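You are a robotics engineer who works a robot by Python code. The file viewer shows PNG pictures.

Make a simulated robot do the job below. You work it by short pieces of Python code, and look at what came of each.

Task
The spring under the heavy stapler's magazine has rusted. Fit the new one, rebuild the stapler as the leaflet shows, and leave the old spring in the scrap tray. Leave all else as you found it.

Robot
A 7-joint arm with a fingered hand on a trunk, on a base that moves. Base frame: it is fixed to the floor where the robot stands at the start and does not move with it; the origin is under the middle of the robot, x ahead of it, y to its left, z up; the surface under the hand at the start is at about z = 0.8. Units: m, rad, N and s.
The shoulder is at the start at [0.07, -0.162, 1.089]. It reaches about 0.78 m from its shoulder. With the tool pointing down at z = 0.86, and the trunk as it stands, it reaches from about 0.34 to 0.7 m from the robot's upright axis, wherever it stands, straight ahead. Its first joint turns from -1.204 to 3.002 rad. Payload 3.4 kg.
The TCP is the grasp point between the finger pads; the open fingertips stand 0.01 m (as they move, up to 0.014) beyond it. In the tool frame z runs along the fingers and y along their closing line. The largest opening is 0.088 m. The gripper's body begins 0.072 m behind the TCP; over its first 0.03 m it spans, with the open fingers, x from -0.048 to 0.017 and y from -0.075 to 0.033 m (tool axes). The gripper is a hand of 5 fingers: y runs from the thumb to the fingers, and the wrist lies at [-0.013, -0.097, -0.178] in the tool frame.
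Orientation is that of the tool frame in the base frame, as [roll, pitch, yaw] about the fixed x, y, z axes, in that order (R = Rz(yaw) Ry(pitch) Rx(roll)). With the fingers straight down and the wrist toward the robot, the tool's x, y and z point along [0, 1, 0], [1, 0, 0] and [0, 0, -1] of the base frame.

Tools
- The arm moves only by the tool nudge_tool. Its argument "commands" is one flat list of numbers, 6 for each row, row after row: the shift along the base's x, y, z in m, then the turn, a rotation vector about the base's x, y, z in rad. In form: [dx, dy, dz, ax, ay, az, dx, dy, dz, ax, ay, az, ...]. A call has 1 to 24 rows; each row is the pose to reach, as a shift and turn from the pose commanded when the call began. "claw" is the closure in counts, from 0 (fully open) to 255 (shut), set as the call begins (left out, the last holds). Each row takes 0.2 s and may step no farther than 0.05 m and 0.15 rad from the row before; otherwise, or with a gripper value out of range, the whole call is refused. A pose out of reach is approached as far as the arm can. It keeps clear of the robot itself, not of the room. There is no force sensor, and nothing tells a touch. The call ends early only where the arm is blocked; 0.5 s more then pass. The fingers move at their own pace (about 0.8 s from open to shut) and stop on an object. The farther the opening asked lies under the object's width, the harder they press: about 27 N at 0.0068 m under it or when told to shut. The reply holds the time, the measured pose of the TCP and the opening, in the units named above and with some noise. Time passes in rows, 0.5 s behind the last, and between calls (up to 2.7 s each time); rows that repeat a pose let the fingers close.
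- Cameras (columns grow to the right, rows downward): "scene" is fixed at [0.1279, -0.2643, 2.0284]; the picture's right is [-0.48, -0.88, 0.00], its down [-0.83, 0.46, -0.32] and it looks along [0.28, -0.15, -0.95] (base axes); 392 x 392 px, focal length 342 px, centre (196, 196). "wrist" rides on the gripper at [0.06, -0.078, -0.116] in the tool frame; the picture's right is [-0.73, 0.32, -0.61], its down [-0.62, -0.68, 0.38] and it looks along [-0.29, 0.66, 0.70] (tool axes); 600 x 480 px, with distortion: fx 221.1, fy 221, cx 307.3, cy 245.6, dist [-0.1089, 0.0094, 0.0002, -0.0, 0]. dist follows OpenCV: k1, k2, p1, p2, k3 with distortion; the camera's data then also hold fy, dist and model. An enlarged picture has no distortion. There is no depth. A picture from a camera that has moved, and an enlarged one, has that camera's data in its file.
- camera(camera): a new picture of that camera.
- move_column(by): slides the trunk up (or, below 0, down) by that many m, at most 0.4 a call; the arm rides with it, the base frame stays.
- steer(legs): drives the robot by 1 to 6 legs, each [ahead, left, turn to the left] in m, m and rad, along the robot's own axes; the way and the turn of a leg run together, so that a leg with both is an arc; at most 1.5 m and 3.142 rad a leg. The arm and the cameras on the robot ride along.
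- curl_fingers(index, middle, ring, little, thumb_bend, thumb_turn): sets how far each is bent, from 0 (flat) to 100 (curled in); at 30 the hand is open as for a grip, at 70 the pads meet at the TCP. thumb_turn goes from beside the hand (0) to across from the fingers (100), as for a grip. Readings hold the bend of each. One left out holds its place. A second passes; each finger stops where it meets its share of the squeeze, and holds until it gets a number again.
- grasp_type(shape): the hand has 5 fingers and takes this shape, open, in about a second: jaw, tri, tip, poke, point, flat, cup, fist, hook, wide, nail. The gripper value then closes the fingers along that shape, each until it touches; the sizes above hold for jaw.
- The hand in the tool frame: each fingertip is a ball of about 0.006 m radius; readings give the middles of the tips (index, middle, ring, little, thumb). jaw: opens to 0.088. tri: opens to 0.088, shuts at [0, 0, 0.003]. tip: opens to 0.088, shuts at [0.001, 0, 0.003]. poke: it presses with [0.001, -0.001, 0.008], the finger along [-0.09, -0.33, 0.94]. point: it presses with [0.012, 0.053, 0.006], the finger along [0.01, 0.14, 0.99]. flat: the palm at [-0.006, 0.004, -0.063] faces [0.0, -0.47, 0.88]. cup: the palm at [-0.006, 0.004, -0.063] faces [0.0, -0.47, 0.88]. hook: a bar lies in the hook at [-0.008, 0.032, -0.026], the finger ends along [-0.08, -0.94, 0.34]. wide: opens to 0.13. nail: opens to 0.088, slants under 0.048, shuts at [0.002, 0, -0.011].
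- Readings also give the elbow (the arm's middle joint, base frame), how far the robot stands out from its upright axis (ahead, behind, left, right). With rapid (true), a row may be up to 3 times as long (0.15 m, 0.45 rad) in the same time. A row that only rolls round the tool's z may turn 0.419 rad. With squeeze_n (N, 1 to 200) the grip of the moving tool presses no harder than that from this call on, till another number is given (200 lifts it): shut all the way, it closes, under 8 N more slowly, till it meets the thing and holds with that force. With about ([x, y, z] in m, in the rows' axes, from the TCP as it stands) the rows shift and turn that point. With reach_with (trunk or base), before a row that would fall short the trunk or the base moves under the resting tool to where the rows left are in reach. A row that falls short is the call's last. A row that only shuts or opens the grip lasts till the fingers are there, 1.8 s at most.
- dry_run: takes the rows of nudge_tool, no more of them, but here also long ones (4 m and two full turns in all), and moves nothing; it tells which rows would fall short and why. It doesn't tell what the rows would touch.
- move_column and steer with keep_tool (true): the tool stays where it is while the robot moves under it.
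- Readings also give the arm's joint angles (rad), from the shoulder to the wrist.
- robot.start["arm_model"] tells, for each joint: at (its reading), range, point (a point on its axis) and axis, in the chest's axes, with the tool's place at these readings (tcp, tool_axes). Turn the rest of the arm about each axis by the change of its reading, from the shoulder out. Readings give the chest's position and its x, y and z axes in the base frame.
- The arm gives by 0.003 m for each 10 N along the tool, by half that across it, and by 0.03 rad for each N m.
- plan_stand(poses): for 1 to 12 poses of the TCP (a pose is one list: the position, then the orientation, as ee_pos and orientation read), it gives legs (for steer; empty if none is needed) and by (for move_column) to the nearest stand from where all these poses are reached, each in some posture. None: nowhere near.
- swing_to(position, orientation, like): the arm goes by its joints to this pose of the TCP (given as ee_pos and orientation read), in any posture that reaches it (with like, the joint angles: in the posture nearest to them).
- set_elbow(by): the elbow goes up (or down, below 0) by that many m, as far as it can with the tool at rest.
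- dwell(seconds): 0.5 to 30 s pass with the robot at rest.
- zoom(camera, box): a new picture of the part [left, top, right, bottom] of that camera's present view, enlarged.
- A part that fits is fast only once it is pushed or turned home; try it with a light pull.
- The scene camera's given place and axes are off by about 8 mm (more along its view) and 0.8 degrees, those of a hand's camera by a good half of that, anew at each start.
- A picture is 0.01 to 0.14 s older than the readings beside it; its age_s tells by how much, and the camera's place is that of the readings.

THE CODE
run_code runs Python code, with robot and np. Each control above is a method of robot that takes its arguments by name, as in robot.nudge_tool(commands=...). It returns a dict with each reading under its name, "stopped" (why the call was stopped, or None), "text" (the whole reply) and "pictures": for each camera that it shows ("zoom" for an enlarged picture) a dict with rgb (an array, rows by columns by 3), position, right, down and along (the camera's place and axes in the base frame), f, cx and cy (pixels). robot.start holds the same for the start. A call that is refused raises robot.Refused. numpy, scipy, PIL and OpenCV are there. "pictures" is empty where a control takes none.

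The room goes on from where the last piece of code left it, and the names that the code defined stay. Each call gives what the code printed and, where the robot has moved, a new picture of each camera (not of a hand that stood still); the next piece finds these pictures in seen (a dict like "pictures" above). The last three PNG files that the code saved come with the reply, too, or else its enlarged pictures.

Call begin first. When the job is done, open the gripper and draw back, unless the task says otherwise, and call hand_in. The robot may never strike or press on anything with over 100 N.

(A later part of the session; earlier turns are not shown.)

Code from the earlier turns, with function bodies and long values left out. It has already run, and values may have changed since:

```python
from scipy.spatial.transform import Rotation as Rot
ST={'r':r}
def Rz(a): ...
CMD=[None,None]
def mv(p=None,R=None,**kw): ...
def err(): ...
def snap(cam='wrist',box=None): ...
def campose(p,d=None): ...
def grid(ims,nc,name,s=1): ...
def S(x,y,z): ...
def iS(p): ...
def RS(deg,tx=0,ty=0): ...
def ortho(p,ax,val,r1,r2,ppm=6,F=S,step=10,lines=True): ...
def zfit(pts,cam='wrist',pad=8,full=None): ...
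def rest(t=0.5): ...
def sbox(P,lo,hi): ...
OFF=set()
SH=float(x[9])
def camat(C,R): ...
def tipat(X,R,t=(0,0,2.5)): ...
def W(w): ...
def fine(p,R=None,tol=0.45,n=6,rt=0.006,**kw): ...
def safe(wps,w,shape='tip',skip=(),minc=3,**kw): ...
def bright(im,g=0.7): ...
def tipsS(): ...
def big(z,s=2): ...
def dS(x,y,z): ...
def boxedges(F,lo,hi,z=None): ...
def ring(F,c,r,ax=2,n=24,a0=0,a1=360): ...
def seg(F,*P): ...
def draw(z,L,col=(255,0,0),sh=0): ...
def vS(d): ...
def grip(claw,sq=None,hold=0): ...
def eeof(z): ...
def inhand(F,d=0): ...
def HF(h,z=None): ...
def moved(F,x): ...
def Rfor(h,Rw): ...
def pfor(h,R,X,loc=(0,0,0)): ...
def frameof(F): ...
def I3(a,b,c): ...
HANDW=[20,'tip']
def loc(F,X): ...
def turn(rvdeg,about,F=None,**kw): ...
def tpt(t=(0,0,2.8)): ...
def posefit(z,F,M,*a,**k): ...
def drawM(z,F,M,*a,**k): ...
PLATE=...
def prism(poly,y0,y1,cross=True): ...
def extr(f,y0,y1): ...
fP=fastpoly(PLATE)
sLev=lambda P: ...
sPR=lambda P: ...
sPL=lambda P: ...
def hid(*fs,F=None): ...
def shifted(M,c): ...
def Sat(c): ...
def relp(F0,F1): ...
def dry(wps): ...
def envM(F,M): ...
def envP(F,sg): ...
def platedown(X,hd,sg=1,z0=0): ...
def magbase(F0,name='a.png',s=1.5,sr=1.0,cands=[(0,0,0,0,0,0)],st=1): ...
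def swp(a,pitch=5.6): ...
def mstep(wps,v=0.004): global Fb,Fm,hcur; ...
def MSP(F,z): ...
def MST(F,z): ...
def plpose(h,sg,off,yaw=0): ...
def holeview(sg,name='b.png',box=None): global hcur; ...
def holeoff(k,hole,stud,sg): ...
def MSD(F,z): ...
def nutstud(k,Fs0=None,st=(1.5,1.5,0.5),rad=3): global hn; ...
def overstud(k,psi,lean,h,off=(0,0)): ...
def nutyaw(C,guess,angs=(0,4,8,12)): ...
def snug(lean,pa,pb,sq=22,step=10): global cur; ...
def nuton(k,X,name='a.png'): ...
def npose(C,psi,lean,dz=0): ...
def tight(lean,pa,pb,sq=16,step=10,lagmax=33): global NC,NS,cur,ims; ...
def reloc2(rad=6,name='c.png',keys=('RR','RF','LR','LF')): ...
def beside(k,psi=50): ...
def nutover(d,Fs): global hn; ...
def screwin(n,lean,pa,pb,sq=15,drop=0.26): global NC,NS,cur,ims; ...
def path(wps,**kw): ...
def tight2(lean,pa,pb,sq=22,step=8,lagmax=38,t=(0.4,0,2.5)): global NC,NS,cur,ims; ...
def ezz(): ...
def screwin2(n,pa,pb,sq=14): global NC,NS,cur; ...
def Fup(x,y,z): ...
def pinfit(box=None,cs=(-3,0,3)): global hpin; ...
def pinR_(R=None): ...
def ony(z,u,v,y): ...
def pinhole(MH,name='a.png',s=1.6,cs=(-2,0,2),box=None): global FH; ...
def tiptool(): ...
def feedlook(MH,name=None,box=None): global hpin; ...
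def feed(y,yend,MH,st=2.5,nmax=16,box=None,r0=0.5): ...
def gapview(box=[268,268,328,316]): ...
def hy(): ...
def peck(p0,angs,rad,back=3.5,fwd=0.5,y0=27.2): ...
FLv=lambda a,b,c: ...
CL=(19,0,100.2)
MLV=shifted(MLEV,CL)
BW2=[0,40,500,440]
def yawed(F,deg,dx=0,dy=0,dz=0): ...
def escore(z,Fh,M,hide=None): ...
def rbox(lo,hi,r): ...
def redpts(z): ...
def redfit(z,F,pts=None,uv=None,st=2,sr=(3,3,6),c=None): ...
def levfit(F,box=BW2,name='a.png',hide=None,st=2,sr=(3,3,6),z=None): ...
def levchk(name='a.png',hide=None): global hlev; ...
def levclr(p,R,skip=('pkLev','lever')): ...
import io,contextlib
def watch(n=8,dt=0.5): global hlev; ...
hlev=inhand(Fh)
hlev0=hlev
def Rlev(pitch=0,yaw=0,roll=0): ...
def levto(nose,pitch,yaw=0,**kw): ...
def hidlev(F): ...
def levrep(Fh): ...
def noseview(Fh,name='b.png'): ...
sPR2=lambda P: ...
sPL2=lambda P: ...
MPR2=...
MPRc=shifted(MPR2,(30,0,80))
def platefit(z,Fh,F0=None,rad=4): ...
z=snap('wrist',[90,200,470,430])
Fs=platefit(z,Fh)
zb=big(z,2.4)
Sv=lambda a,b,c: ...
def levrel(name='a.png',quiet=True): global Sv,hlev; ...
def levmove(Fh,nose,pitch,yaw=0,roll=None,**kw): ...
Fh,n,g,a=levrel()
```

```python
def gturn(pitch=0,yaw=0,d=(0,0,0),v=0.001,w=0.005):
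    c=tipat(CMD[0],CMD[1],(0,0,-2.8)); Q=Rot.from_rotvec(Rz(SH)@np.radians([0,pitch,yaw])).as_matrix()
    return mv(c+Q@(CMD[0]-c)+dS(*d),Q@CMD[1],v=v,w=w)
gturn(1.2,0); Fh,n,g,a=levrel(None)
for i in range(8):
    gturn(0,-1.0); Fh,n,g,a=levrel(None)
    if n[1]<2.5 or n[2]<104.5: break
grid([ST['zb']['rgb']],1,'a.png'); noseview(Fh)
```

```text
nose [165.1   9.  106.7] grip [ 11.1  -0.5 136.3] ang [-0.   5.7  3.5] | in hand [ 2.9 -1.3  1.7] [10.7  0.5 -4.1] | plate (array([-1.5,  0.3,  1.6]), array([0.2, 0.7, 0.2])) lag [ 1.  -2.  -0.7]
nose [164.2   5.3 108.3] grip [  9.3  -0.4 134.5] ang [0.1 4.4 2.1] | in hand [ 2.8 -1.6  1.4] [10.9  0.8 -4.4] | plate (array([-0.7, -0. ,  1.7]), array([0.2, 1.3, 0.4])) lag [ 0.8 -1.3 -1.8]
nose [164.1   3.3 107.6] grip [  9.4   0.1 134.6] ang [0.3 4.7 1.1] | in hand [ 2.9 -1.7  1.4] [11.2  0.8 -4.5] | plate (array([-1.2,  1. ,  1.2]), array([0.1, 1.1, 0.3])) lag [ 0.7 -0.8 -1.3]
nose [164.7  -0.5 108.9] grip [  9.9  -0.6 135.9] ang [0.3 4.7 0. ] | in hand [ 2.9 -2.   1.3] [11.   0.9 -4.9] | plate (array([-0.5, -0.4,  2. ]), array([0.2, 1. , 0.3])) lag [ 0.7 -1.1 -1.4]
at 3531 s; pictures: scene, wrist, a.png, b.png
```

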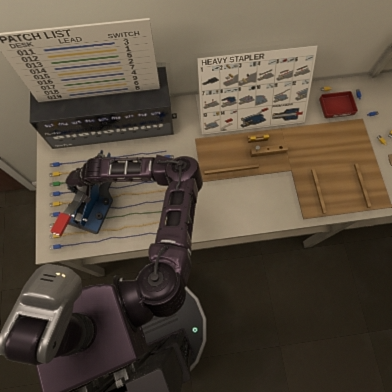

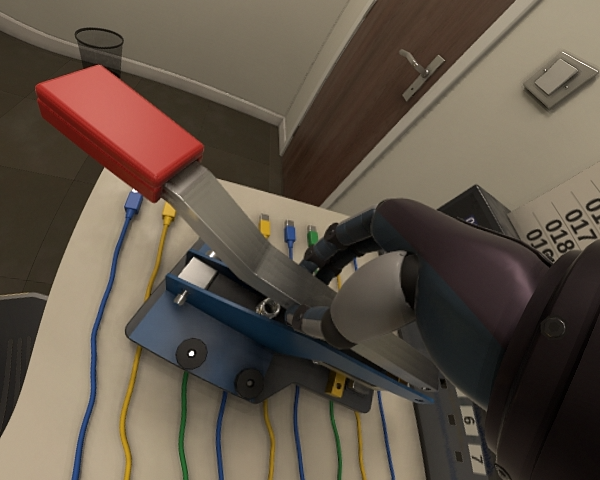

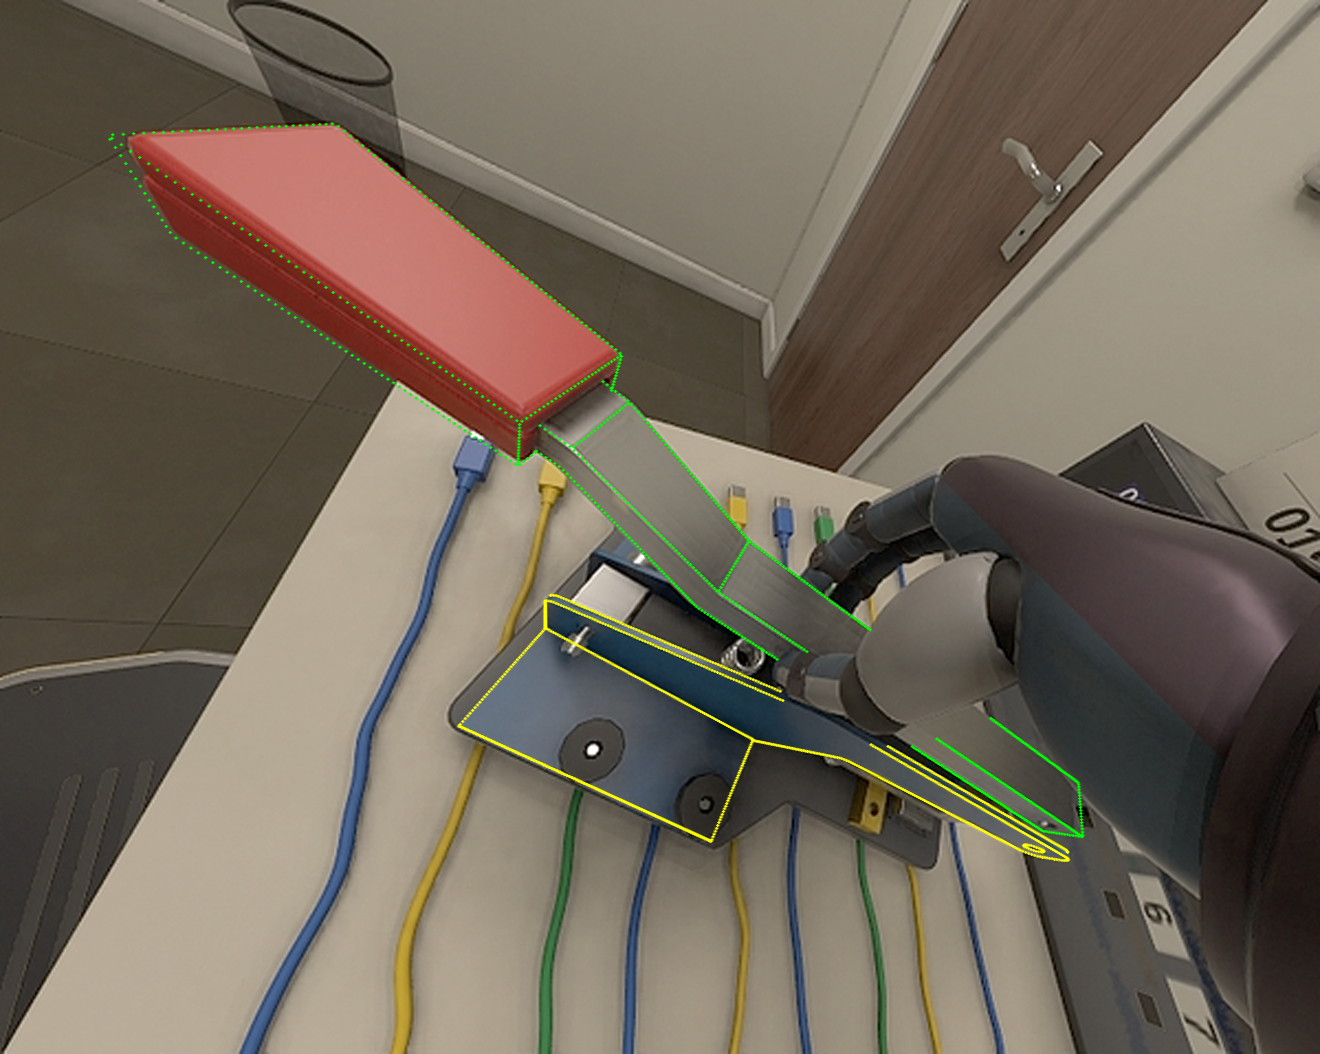

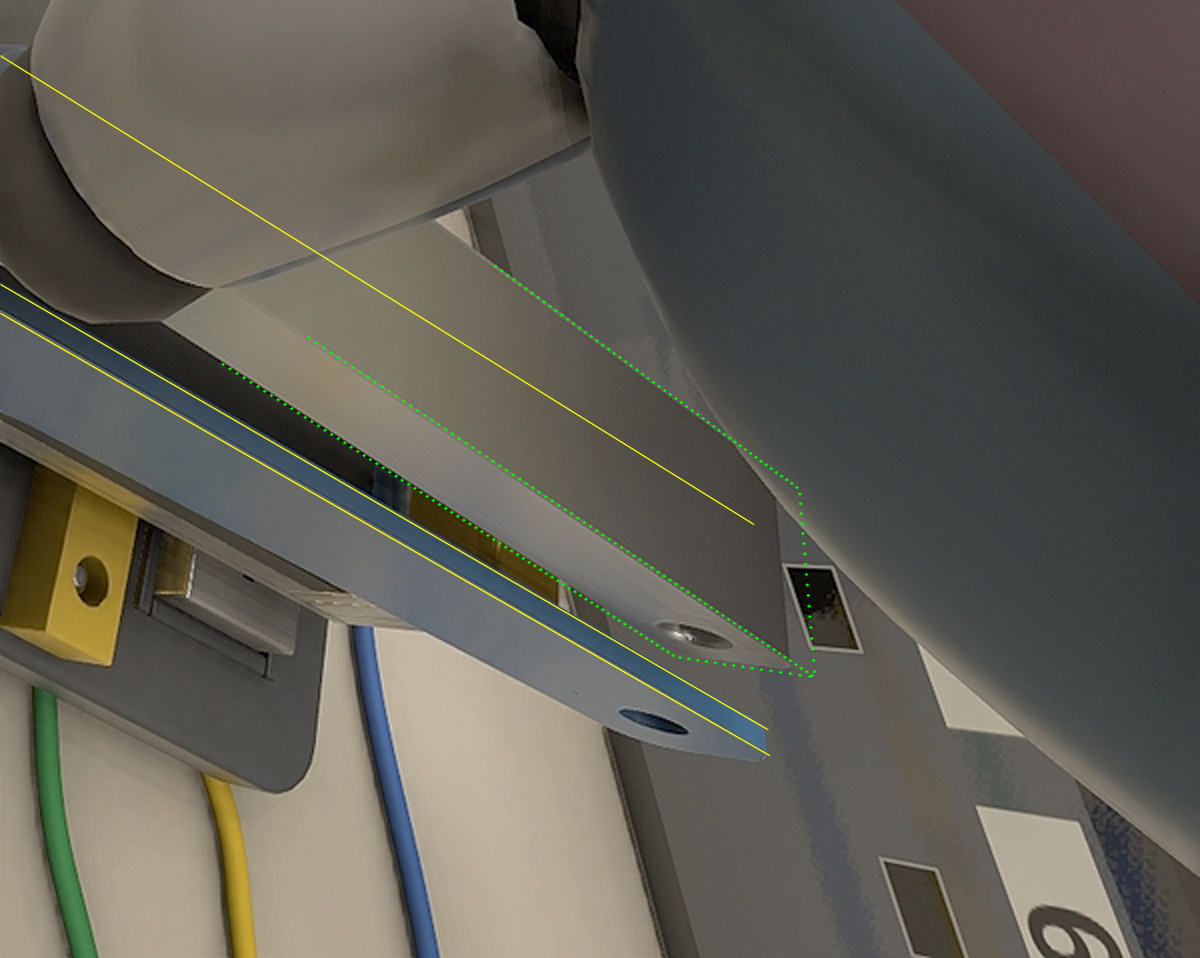

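```python
gturn(0,0,(0,0,-6),v=0.002); Fh,n,g,a=levrel(); noseview(Fh)
```

```text
nose [165.1  -0.2 102.5] grip [ 10.6  -0.8 131.1] ang [0.4 5.3 0.2] | in hand [ 2.9 -1.7  1.3] [11.   1.  -5.1] | plate (array([-0.4,  0.3,  1.8]), array([0.2, 0.5, 0.2])) lag [-0.6 -1.8 -1.2]
at 3532 s; pictures: scene, wrist, a.png, b.png
```

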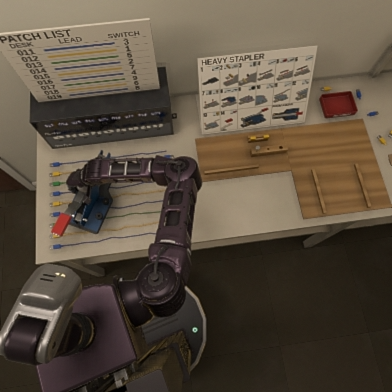

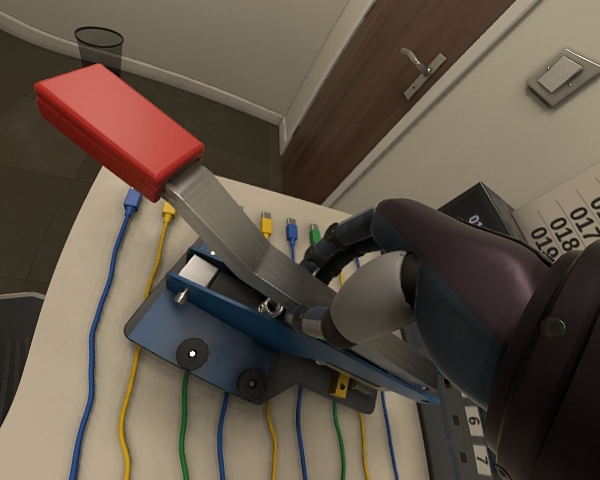

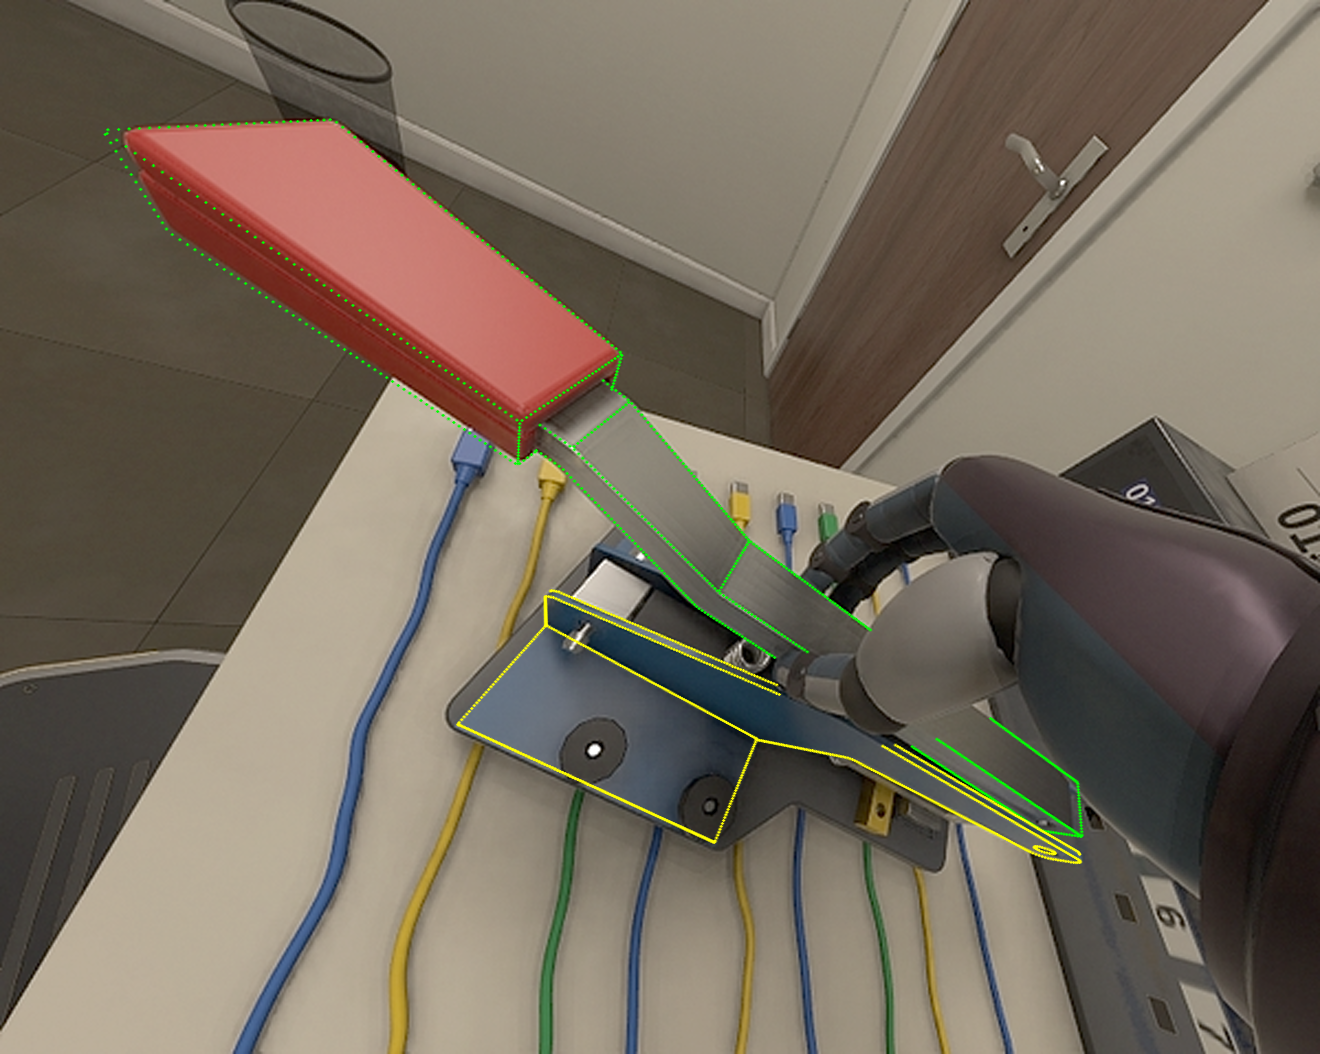

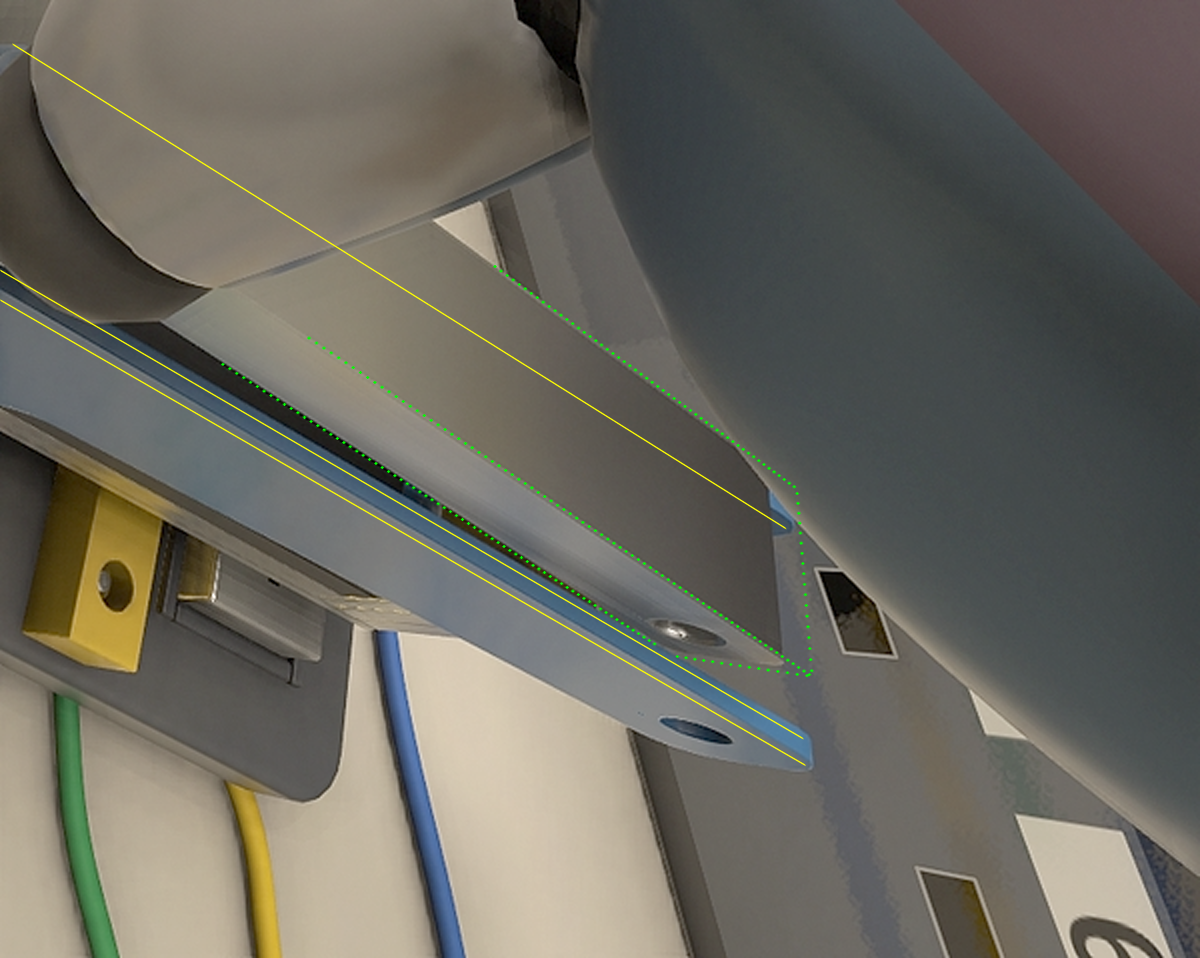

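```python
gturn(0,0,(1,0.6,-8),v=0.002); Fh,n,g,a=levrel(None)
gturn(-0.5,0,(0.5,0,-7),v=0.0015); Fh,n,g,a=levrel(); noseview(Fh)
def tipclr():
    P=tipsS()[[0,1,4]]; return P,(np.minimum(sPR2(P),sPL2(P))-6).round(1)
print(tipclr())
```

```text
nose [165.8  -0.4  93.6] grip [ 11.6  -1.5 123.8] ang [-0.1  5.9  0.4] | in hand [ 2.5 -1.3  1.5] [11.2  1.  -4.9] | plate (array([-2. ,  0.2,  0.9]), array([0.1, 0.5, 0.2])) lag [-0.7 -1.6 -0.6]
nose [166.4  -4.1  91.6] grip [ 11.    0.6 114.8] ang [-1.8  3.3 -1.5] | in hand [ 1.3 -2.6 -0.3] [10.9  0.6 -5. ] | plate (array([-0.6,  0.4,  2.4]), array([0.3, 1.2, 0.3])) lag [-0.1 -0.8 -1. ]
(array([[  5. ,  15.9, 111.9],
       [ 17. ,  16.3, 110.8],
       [  9.8, -13.5, 113.6]]), array([10.1,  5.2, 10.1]))
at 3535 s; pictures: scene, wrist, a.png, b.png
```

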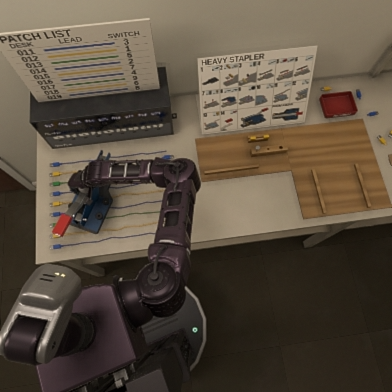

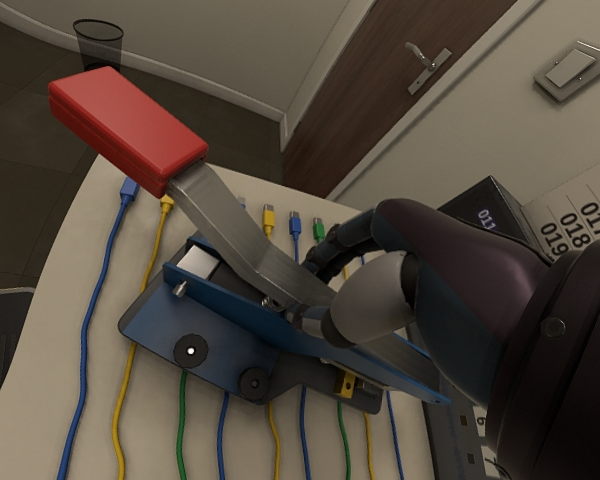

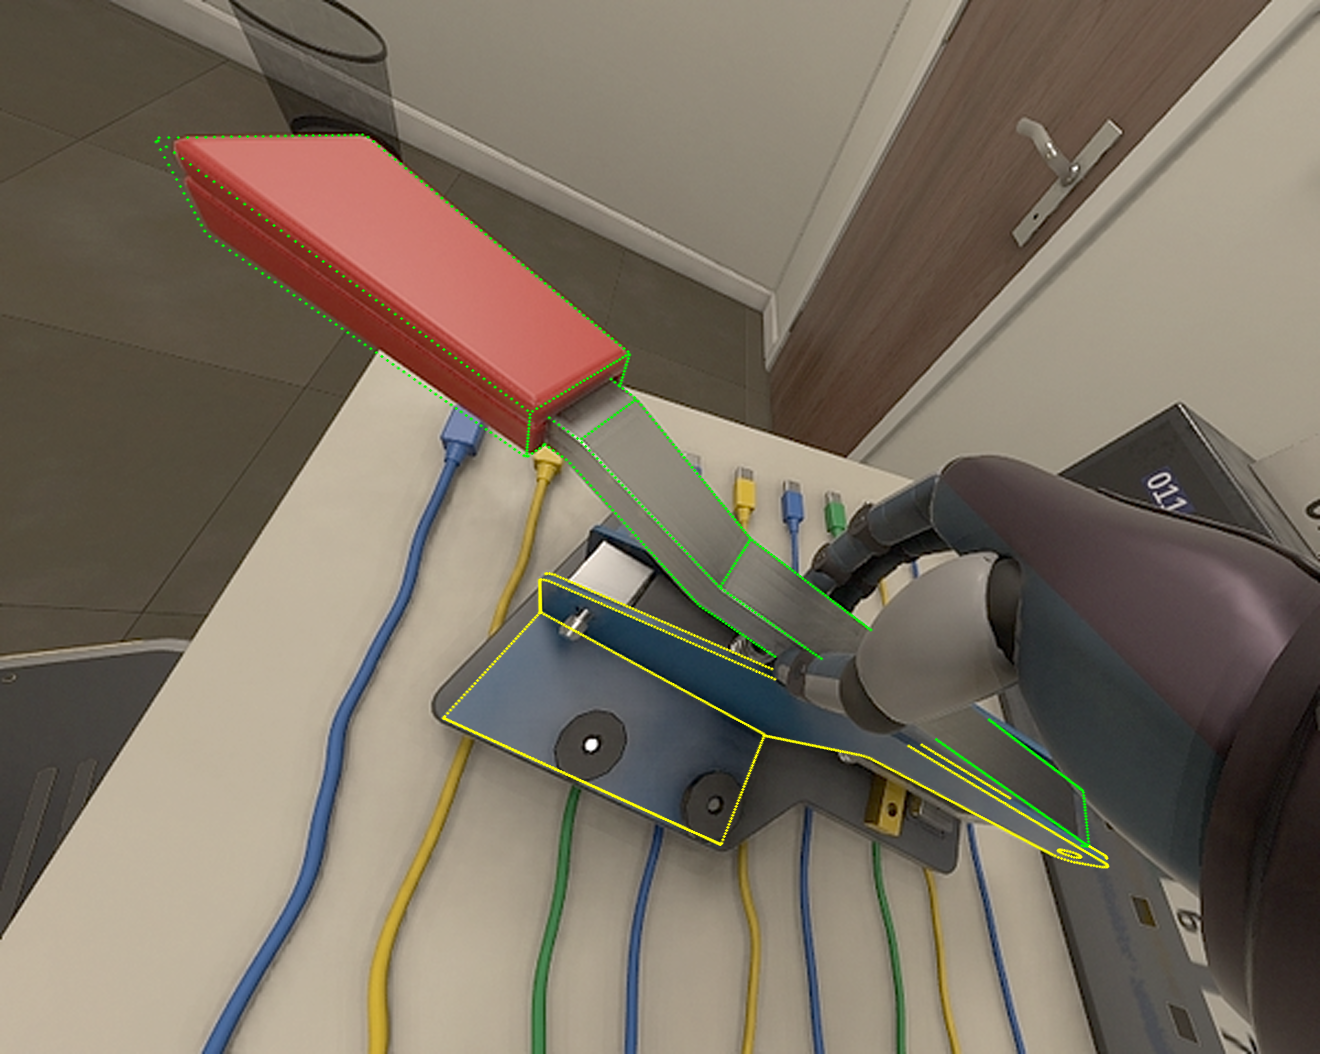

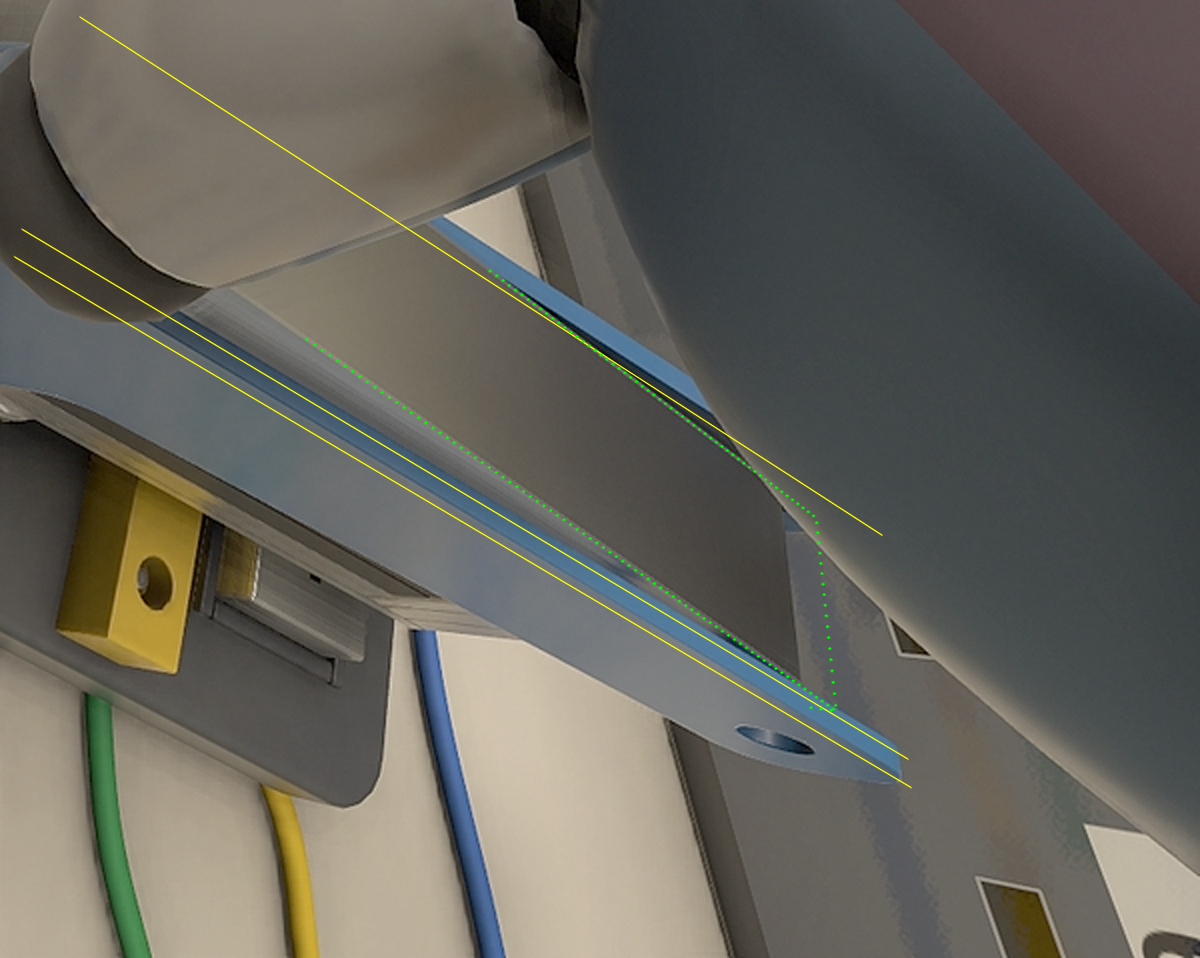

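```python
gturn(-1.0,0,(0.5,0,-4),v=0.001); Fh,n,g,a=levrel(None); print(tipclr())
grip(W(36),hold=2); HANDW[0]=36; rest()
hlev=inhand(moved(Sat((CL[0]-20,0,CL[2])),[0]*6)); Fh,n,g,a=levrel(); noseview(Fh); OFF.discard('lever')
```

```text
nose [168.7  -4.5  93.1] grip [ 12.9  -0.9 113.5] ang [-0.7  2.3 -1.2] | in hand [ 1.8 -3.6 -0.4] [10.9  0.6 -4.5] | plate (array([-1.9,  1.3,  0.3]), array([0. , 0.5, 0.1])) lag [-0.9 -1.8 -1.6]
(array([[  3. ,  14.7, 107.2],
       [ 17.7,  14.7, 106.1],
       [  8.8, -16.4, 107.8]]), array([6.4, 0.5, 5. ]))
grip 0.0348 [53.0, 54.0, 96.0, 96.0, 55.0, 100.0] [[0.0068, 0.0249, 0.0044], [-0.0074, 0.0239, 0.0027], [0.0004, -0.0243, 0.0029]]
nose [169.3  -0.7  87.1] grip [12.6 -0.8 99.7] ang [ 0.4 -0.6  0. ] | in hand [ 3.  -6.6  0.9] [11.4  0.8  9.6] | plate (array([-2.1,  1.3,  0.1]), array([0.1, 0.4, 0.1])) lag [-0.8 -1.5 -1.5]
at 3538 s; pictures: scene, wrist, a.png, b.png
```

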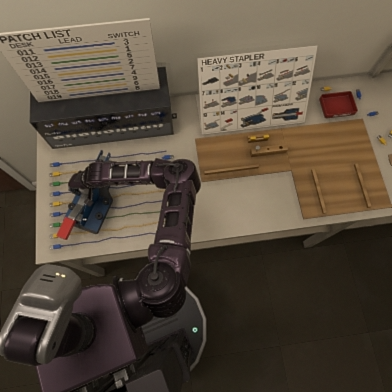

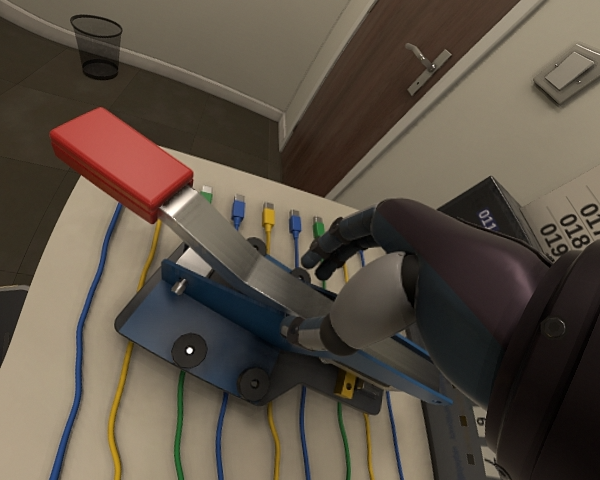

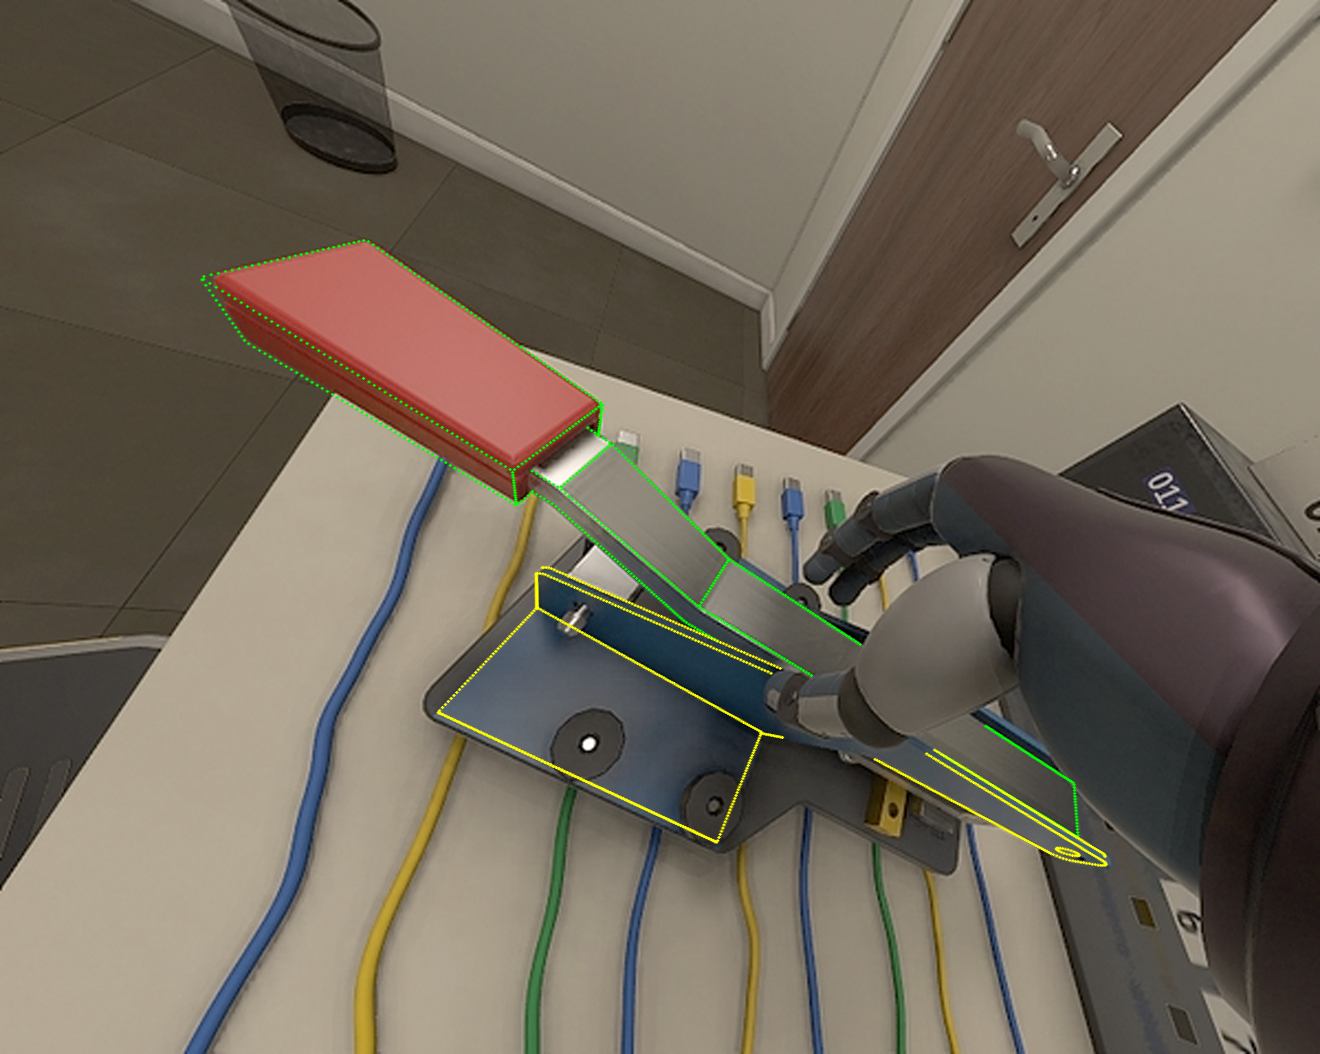

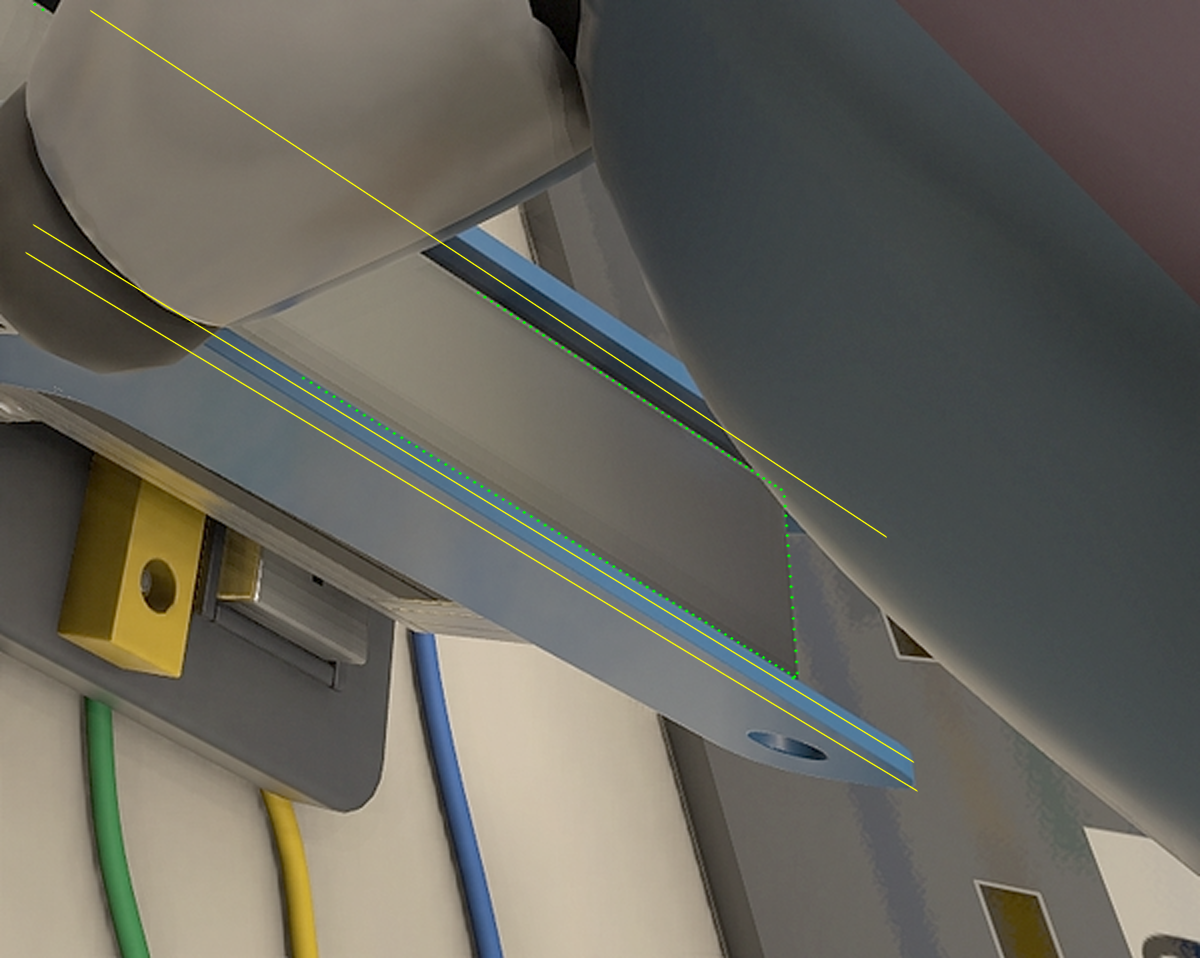

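```python
mv(CMD[0]+dS(0,0,30),v=0.004)
R=RS(75,0,5); safe([(camat(S(60,-3,330),R),R)],36,'tri'); rest(); r=reloc2(5); print(r)
f=snap(); z=zfit([S(-170,0,130),S(195,0,105),S(0,70,20),S(0,-70,20)],full=f); z2=zfit([S(130,-20,105),S(195,20,105),S(130,20,105),S(195,-20,105)],full=f); z3=zfit([S(-85,-20,125),S(0,20,104),S(-85,20,125),S(0,-20,104)],full=f)
grid([ortho(z,'z',104,(-170,200),(-60,60),4)],1,'a.png'); grid([ortho(z2,'z',104,(130,200),(-22,22),10,step=5),ortho(z3,'z',104,(-60,10),(-22,22),10,step=5)],2,'b.png'); print(iS(campose(z2)[0]))
```

```text
fit2d [ 0.07 -0.27 -0.06] [-0.2 -0.1  0.1 -0.2 -0.1 -0.1  0.2  0.3]
[ 0.0721 -0.2676 -0.0645]
[ 60.7925  -6.7951 328.196 ]
at 3542 s; pictures: scene, wrist, c.png, a.png, b.png
```

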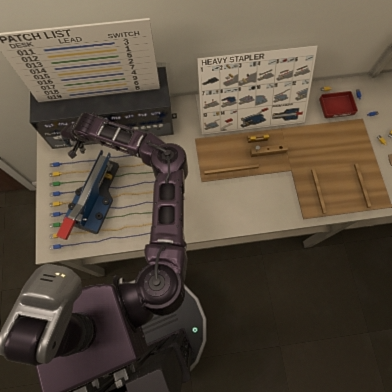

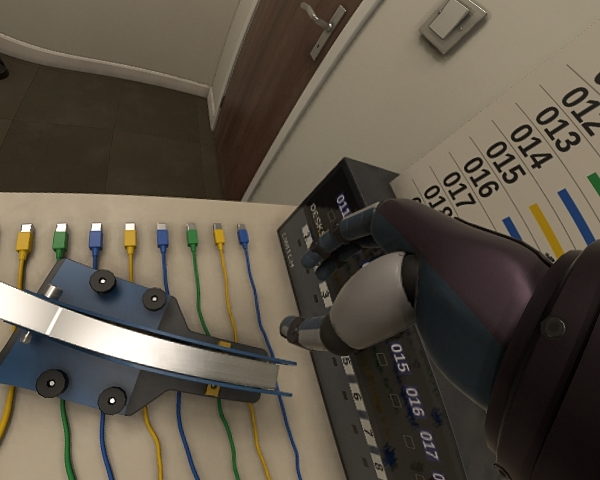

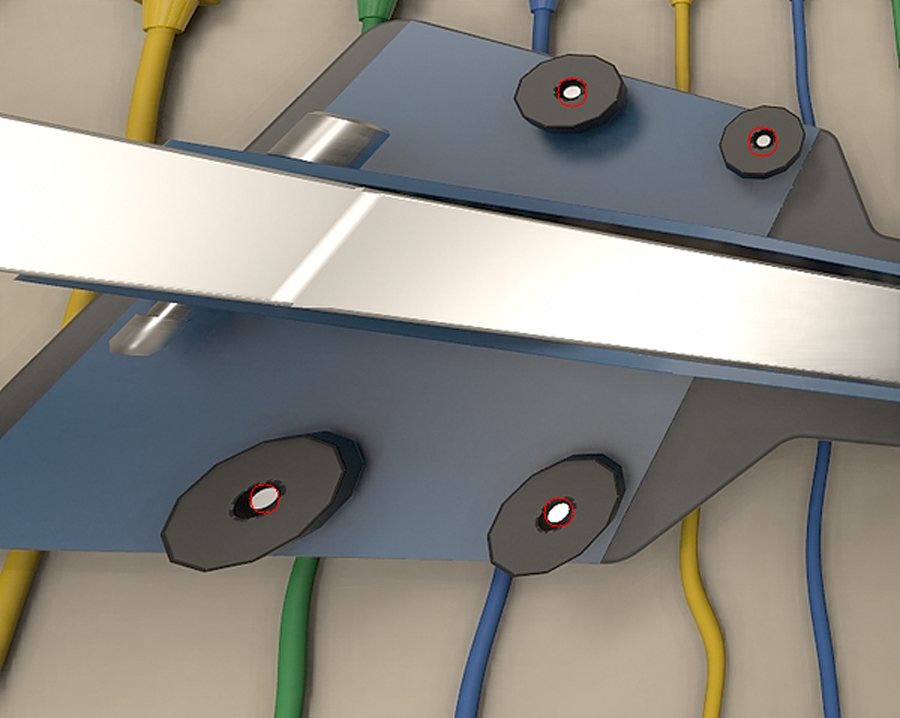

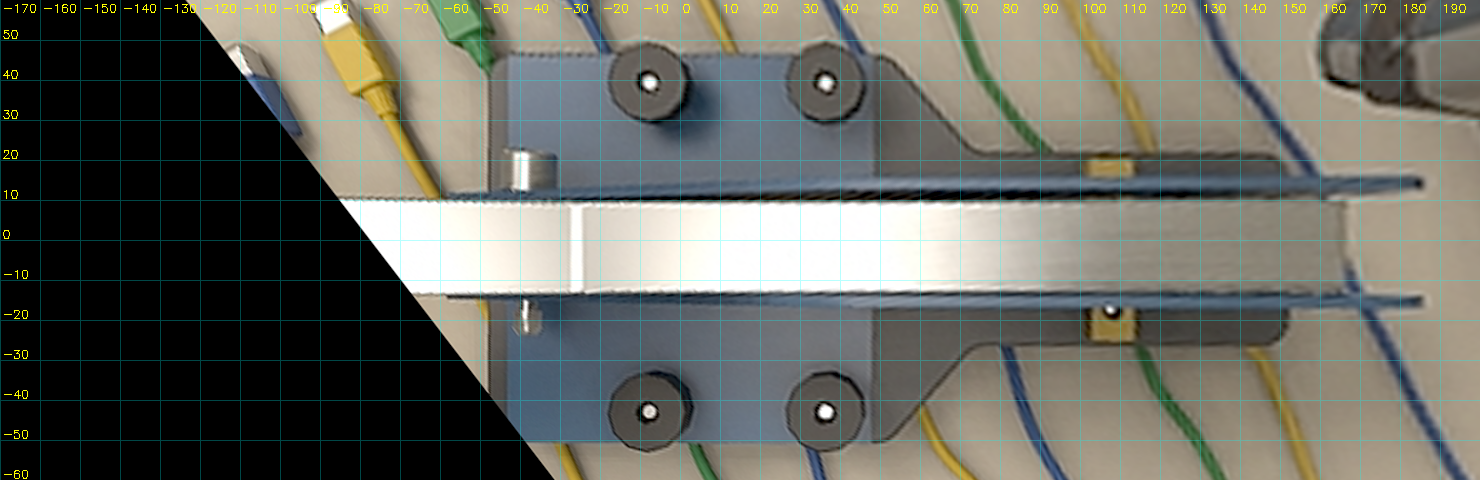

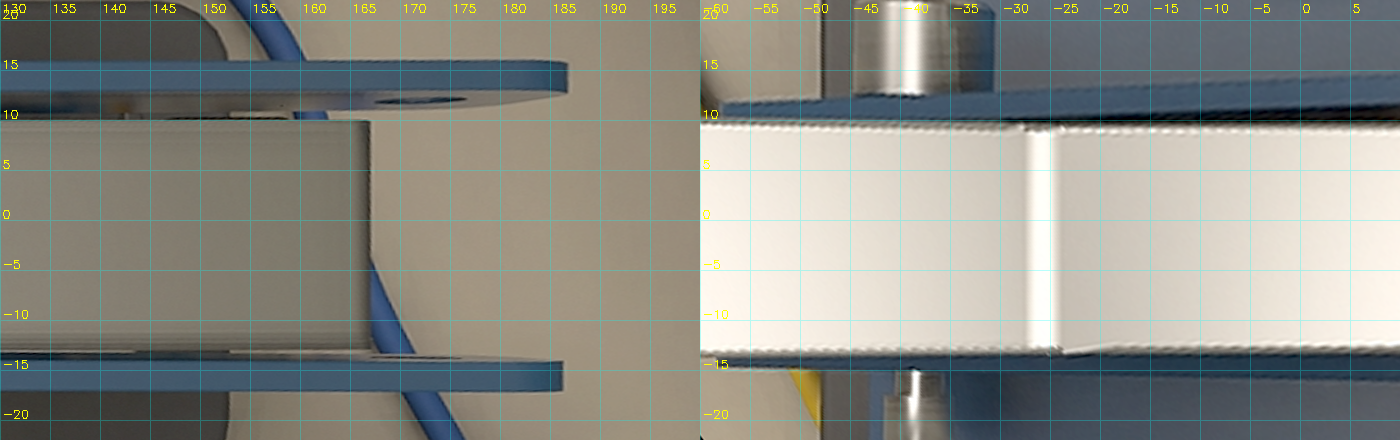

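```python
R90=RS(90); FLs=Sat((CL[0]-18,-1,CL[2])); OFF.add('lever')
safe([(tipat(S(10,0,200),R90),R90),(tipat(S(-28,-1,125),R90),R90)],36,'tri'); rest()
z=snap('wrist',BW2); ST['z']=z; hlev=inhand(FLs); Fh,n,g,a=levrel(None); print(loc(Sv,tpt()),iS(tpt()))
fine(tipat(S(-28,-1,99.8),R90),R90,v=0.002,n=0); rest(); z=snap('wrist',BW2); ST['z']=z; hlev=inhand(FLs); Fh,n,g,a=levrel(); print(loc(Sv,tpt()),iS(tpt()),tipclr())
```

```text
nose [170.2   0.1  84.7] grip [13.6  0.1 97.9] ang [-1.8 -0.4  0.2] | in hand [-0.7  0.2  0.4] [-27.9  -3.7  24.4] | plate (array([-1.6,  0.7,  0.8]), array([0. , 0.3, 0.1])) lag [ 0.2 -0.9 -0.2]
[-25.43    -2.9353 122.1448] [-26.855   -2.3145 123.1803]
nose [170.1  -0.3  85.2] grip [13.5  0.2 98.1] ang [-1.3 -0.5 -0. ] | in hand [-0.2  0.2  0.4] [-28.4  -3.   -1.2] | plate (array([-1.5, -0.3,  0.6]), array([0.1, 0.5, 0.2])) lag [ 0.1 -2.9 -1.1]
[-25.9804  -2.8558  96.5739] [-27.3253  -3.3318  97.6123] (array([[-34.5,  21.1,  96.9],
       [-20.3,  20. ,  98.6],
       [-28.5, -28.1,  98.2]]), array([10. ,  6.7, 12.8]))
at 3548 s; pictures: scene, wrist, a.png
```

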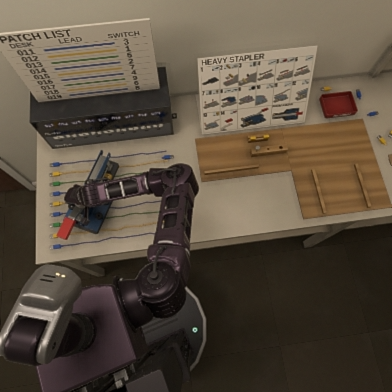

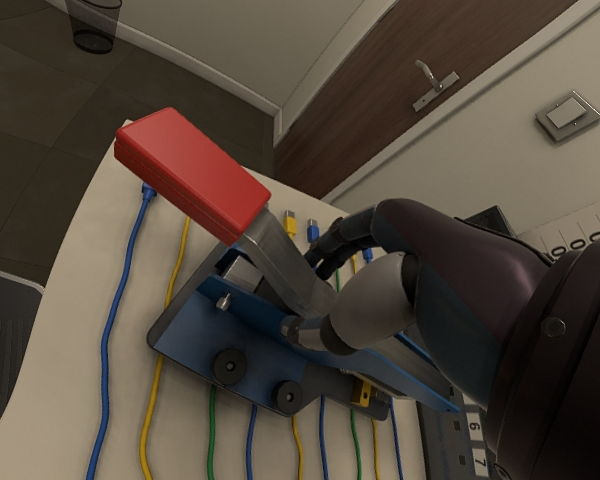

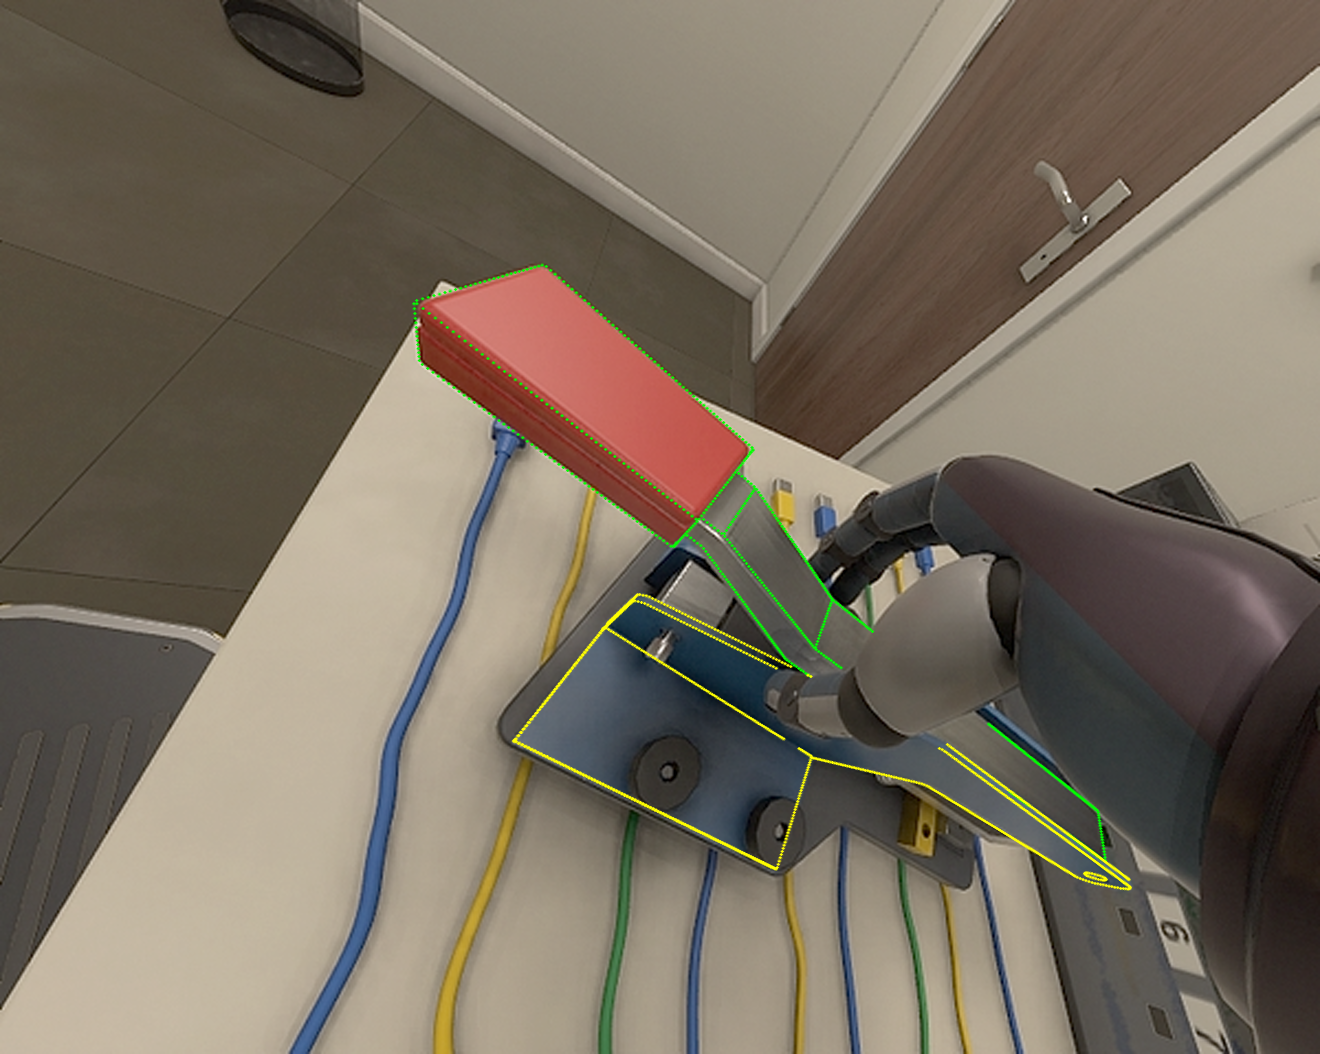

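```python
mv(CMD[0]+dS(-0.5,2.2,1.8),v=0.001); grip(255,sq=18,hold=2); HANDW[0]=20
z=snap('wrist',BW2); ST['z']=z; hlev=inhand(FLs); Fh,n,g,a=levrel(None); hlev0=hlev; print(tipclr())
pA,RA=CMD[0].copy(),CMD[1].copy()
for k in range(2):
    turn((0,1.75,0),S(166,0,86),S,v=0.001,w=0.004); Fh,n,g,a=levrel('a.png' if k else None); print('   peg',loc(Sv,Fh(-15,0,-22.2)).round(1))
noseview(Fh)
```

```text
grip 0.0174 [62.0, 62.0, 99.0, 100.0, 62.0, 100.0] [[0.0073, 0.0146, 0.0033], [-0.008, 0.0155, 0.0031], [-0.0006, -0.0152, 0.0024]]
nose [170.3   0.5  85.4] grip [13.7 -0.1 99. ] ang [-1.5 -0.2  0.4] | in hand [-0.5  0.2  0.5] [-29.2  -1.5   0.2] | plate (array([-2.5,  1.4,  0.3]), array([0.1, 0.1, 0.1])) lag [-2.  -2.8 -0.6]
(array([[-37.8,  13.1, 100.2],
       [-22.5,  13.9, 100.4],
       [-29.9, -16.7, 101.1]]), array([13.4,  8.4, 11.6]))
nose [170.2  -0.2  84.4] grip [ 14.2  -0.1 103.2] ang [-1.8  1.7  0.2] | in hand [-0.2  0.3 -0.1] [-29.2  -1.2   0.5] | plate (array([-3.1,  1.1,  0.4]), array([0.1, 0.4, 0.2])) lag [-1.1 -3.1 -0.5]
   peg [-12.5  -0.9  81.8]
nose [170.9  -0.5  85.9] grip [ 15.4  -0.3 109.2] ang [-1.5  3.3  0.1] | in hand [ 0.  -0.2 -0.3] [-29.2  -1.4   0.5] | plate (array([-2.3,  0.8, -0.3]), array([-0. ,  0.2,  0. ])) lag [-0.2 -1.2 -2.2]
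   peg [-11.8  -0.9  88.5]
at 3555 s; pictures: scene, wrist, a.png, b.png
```

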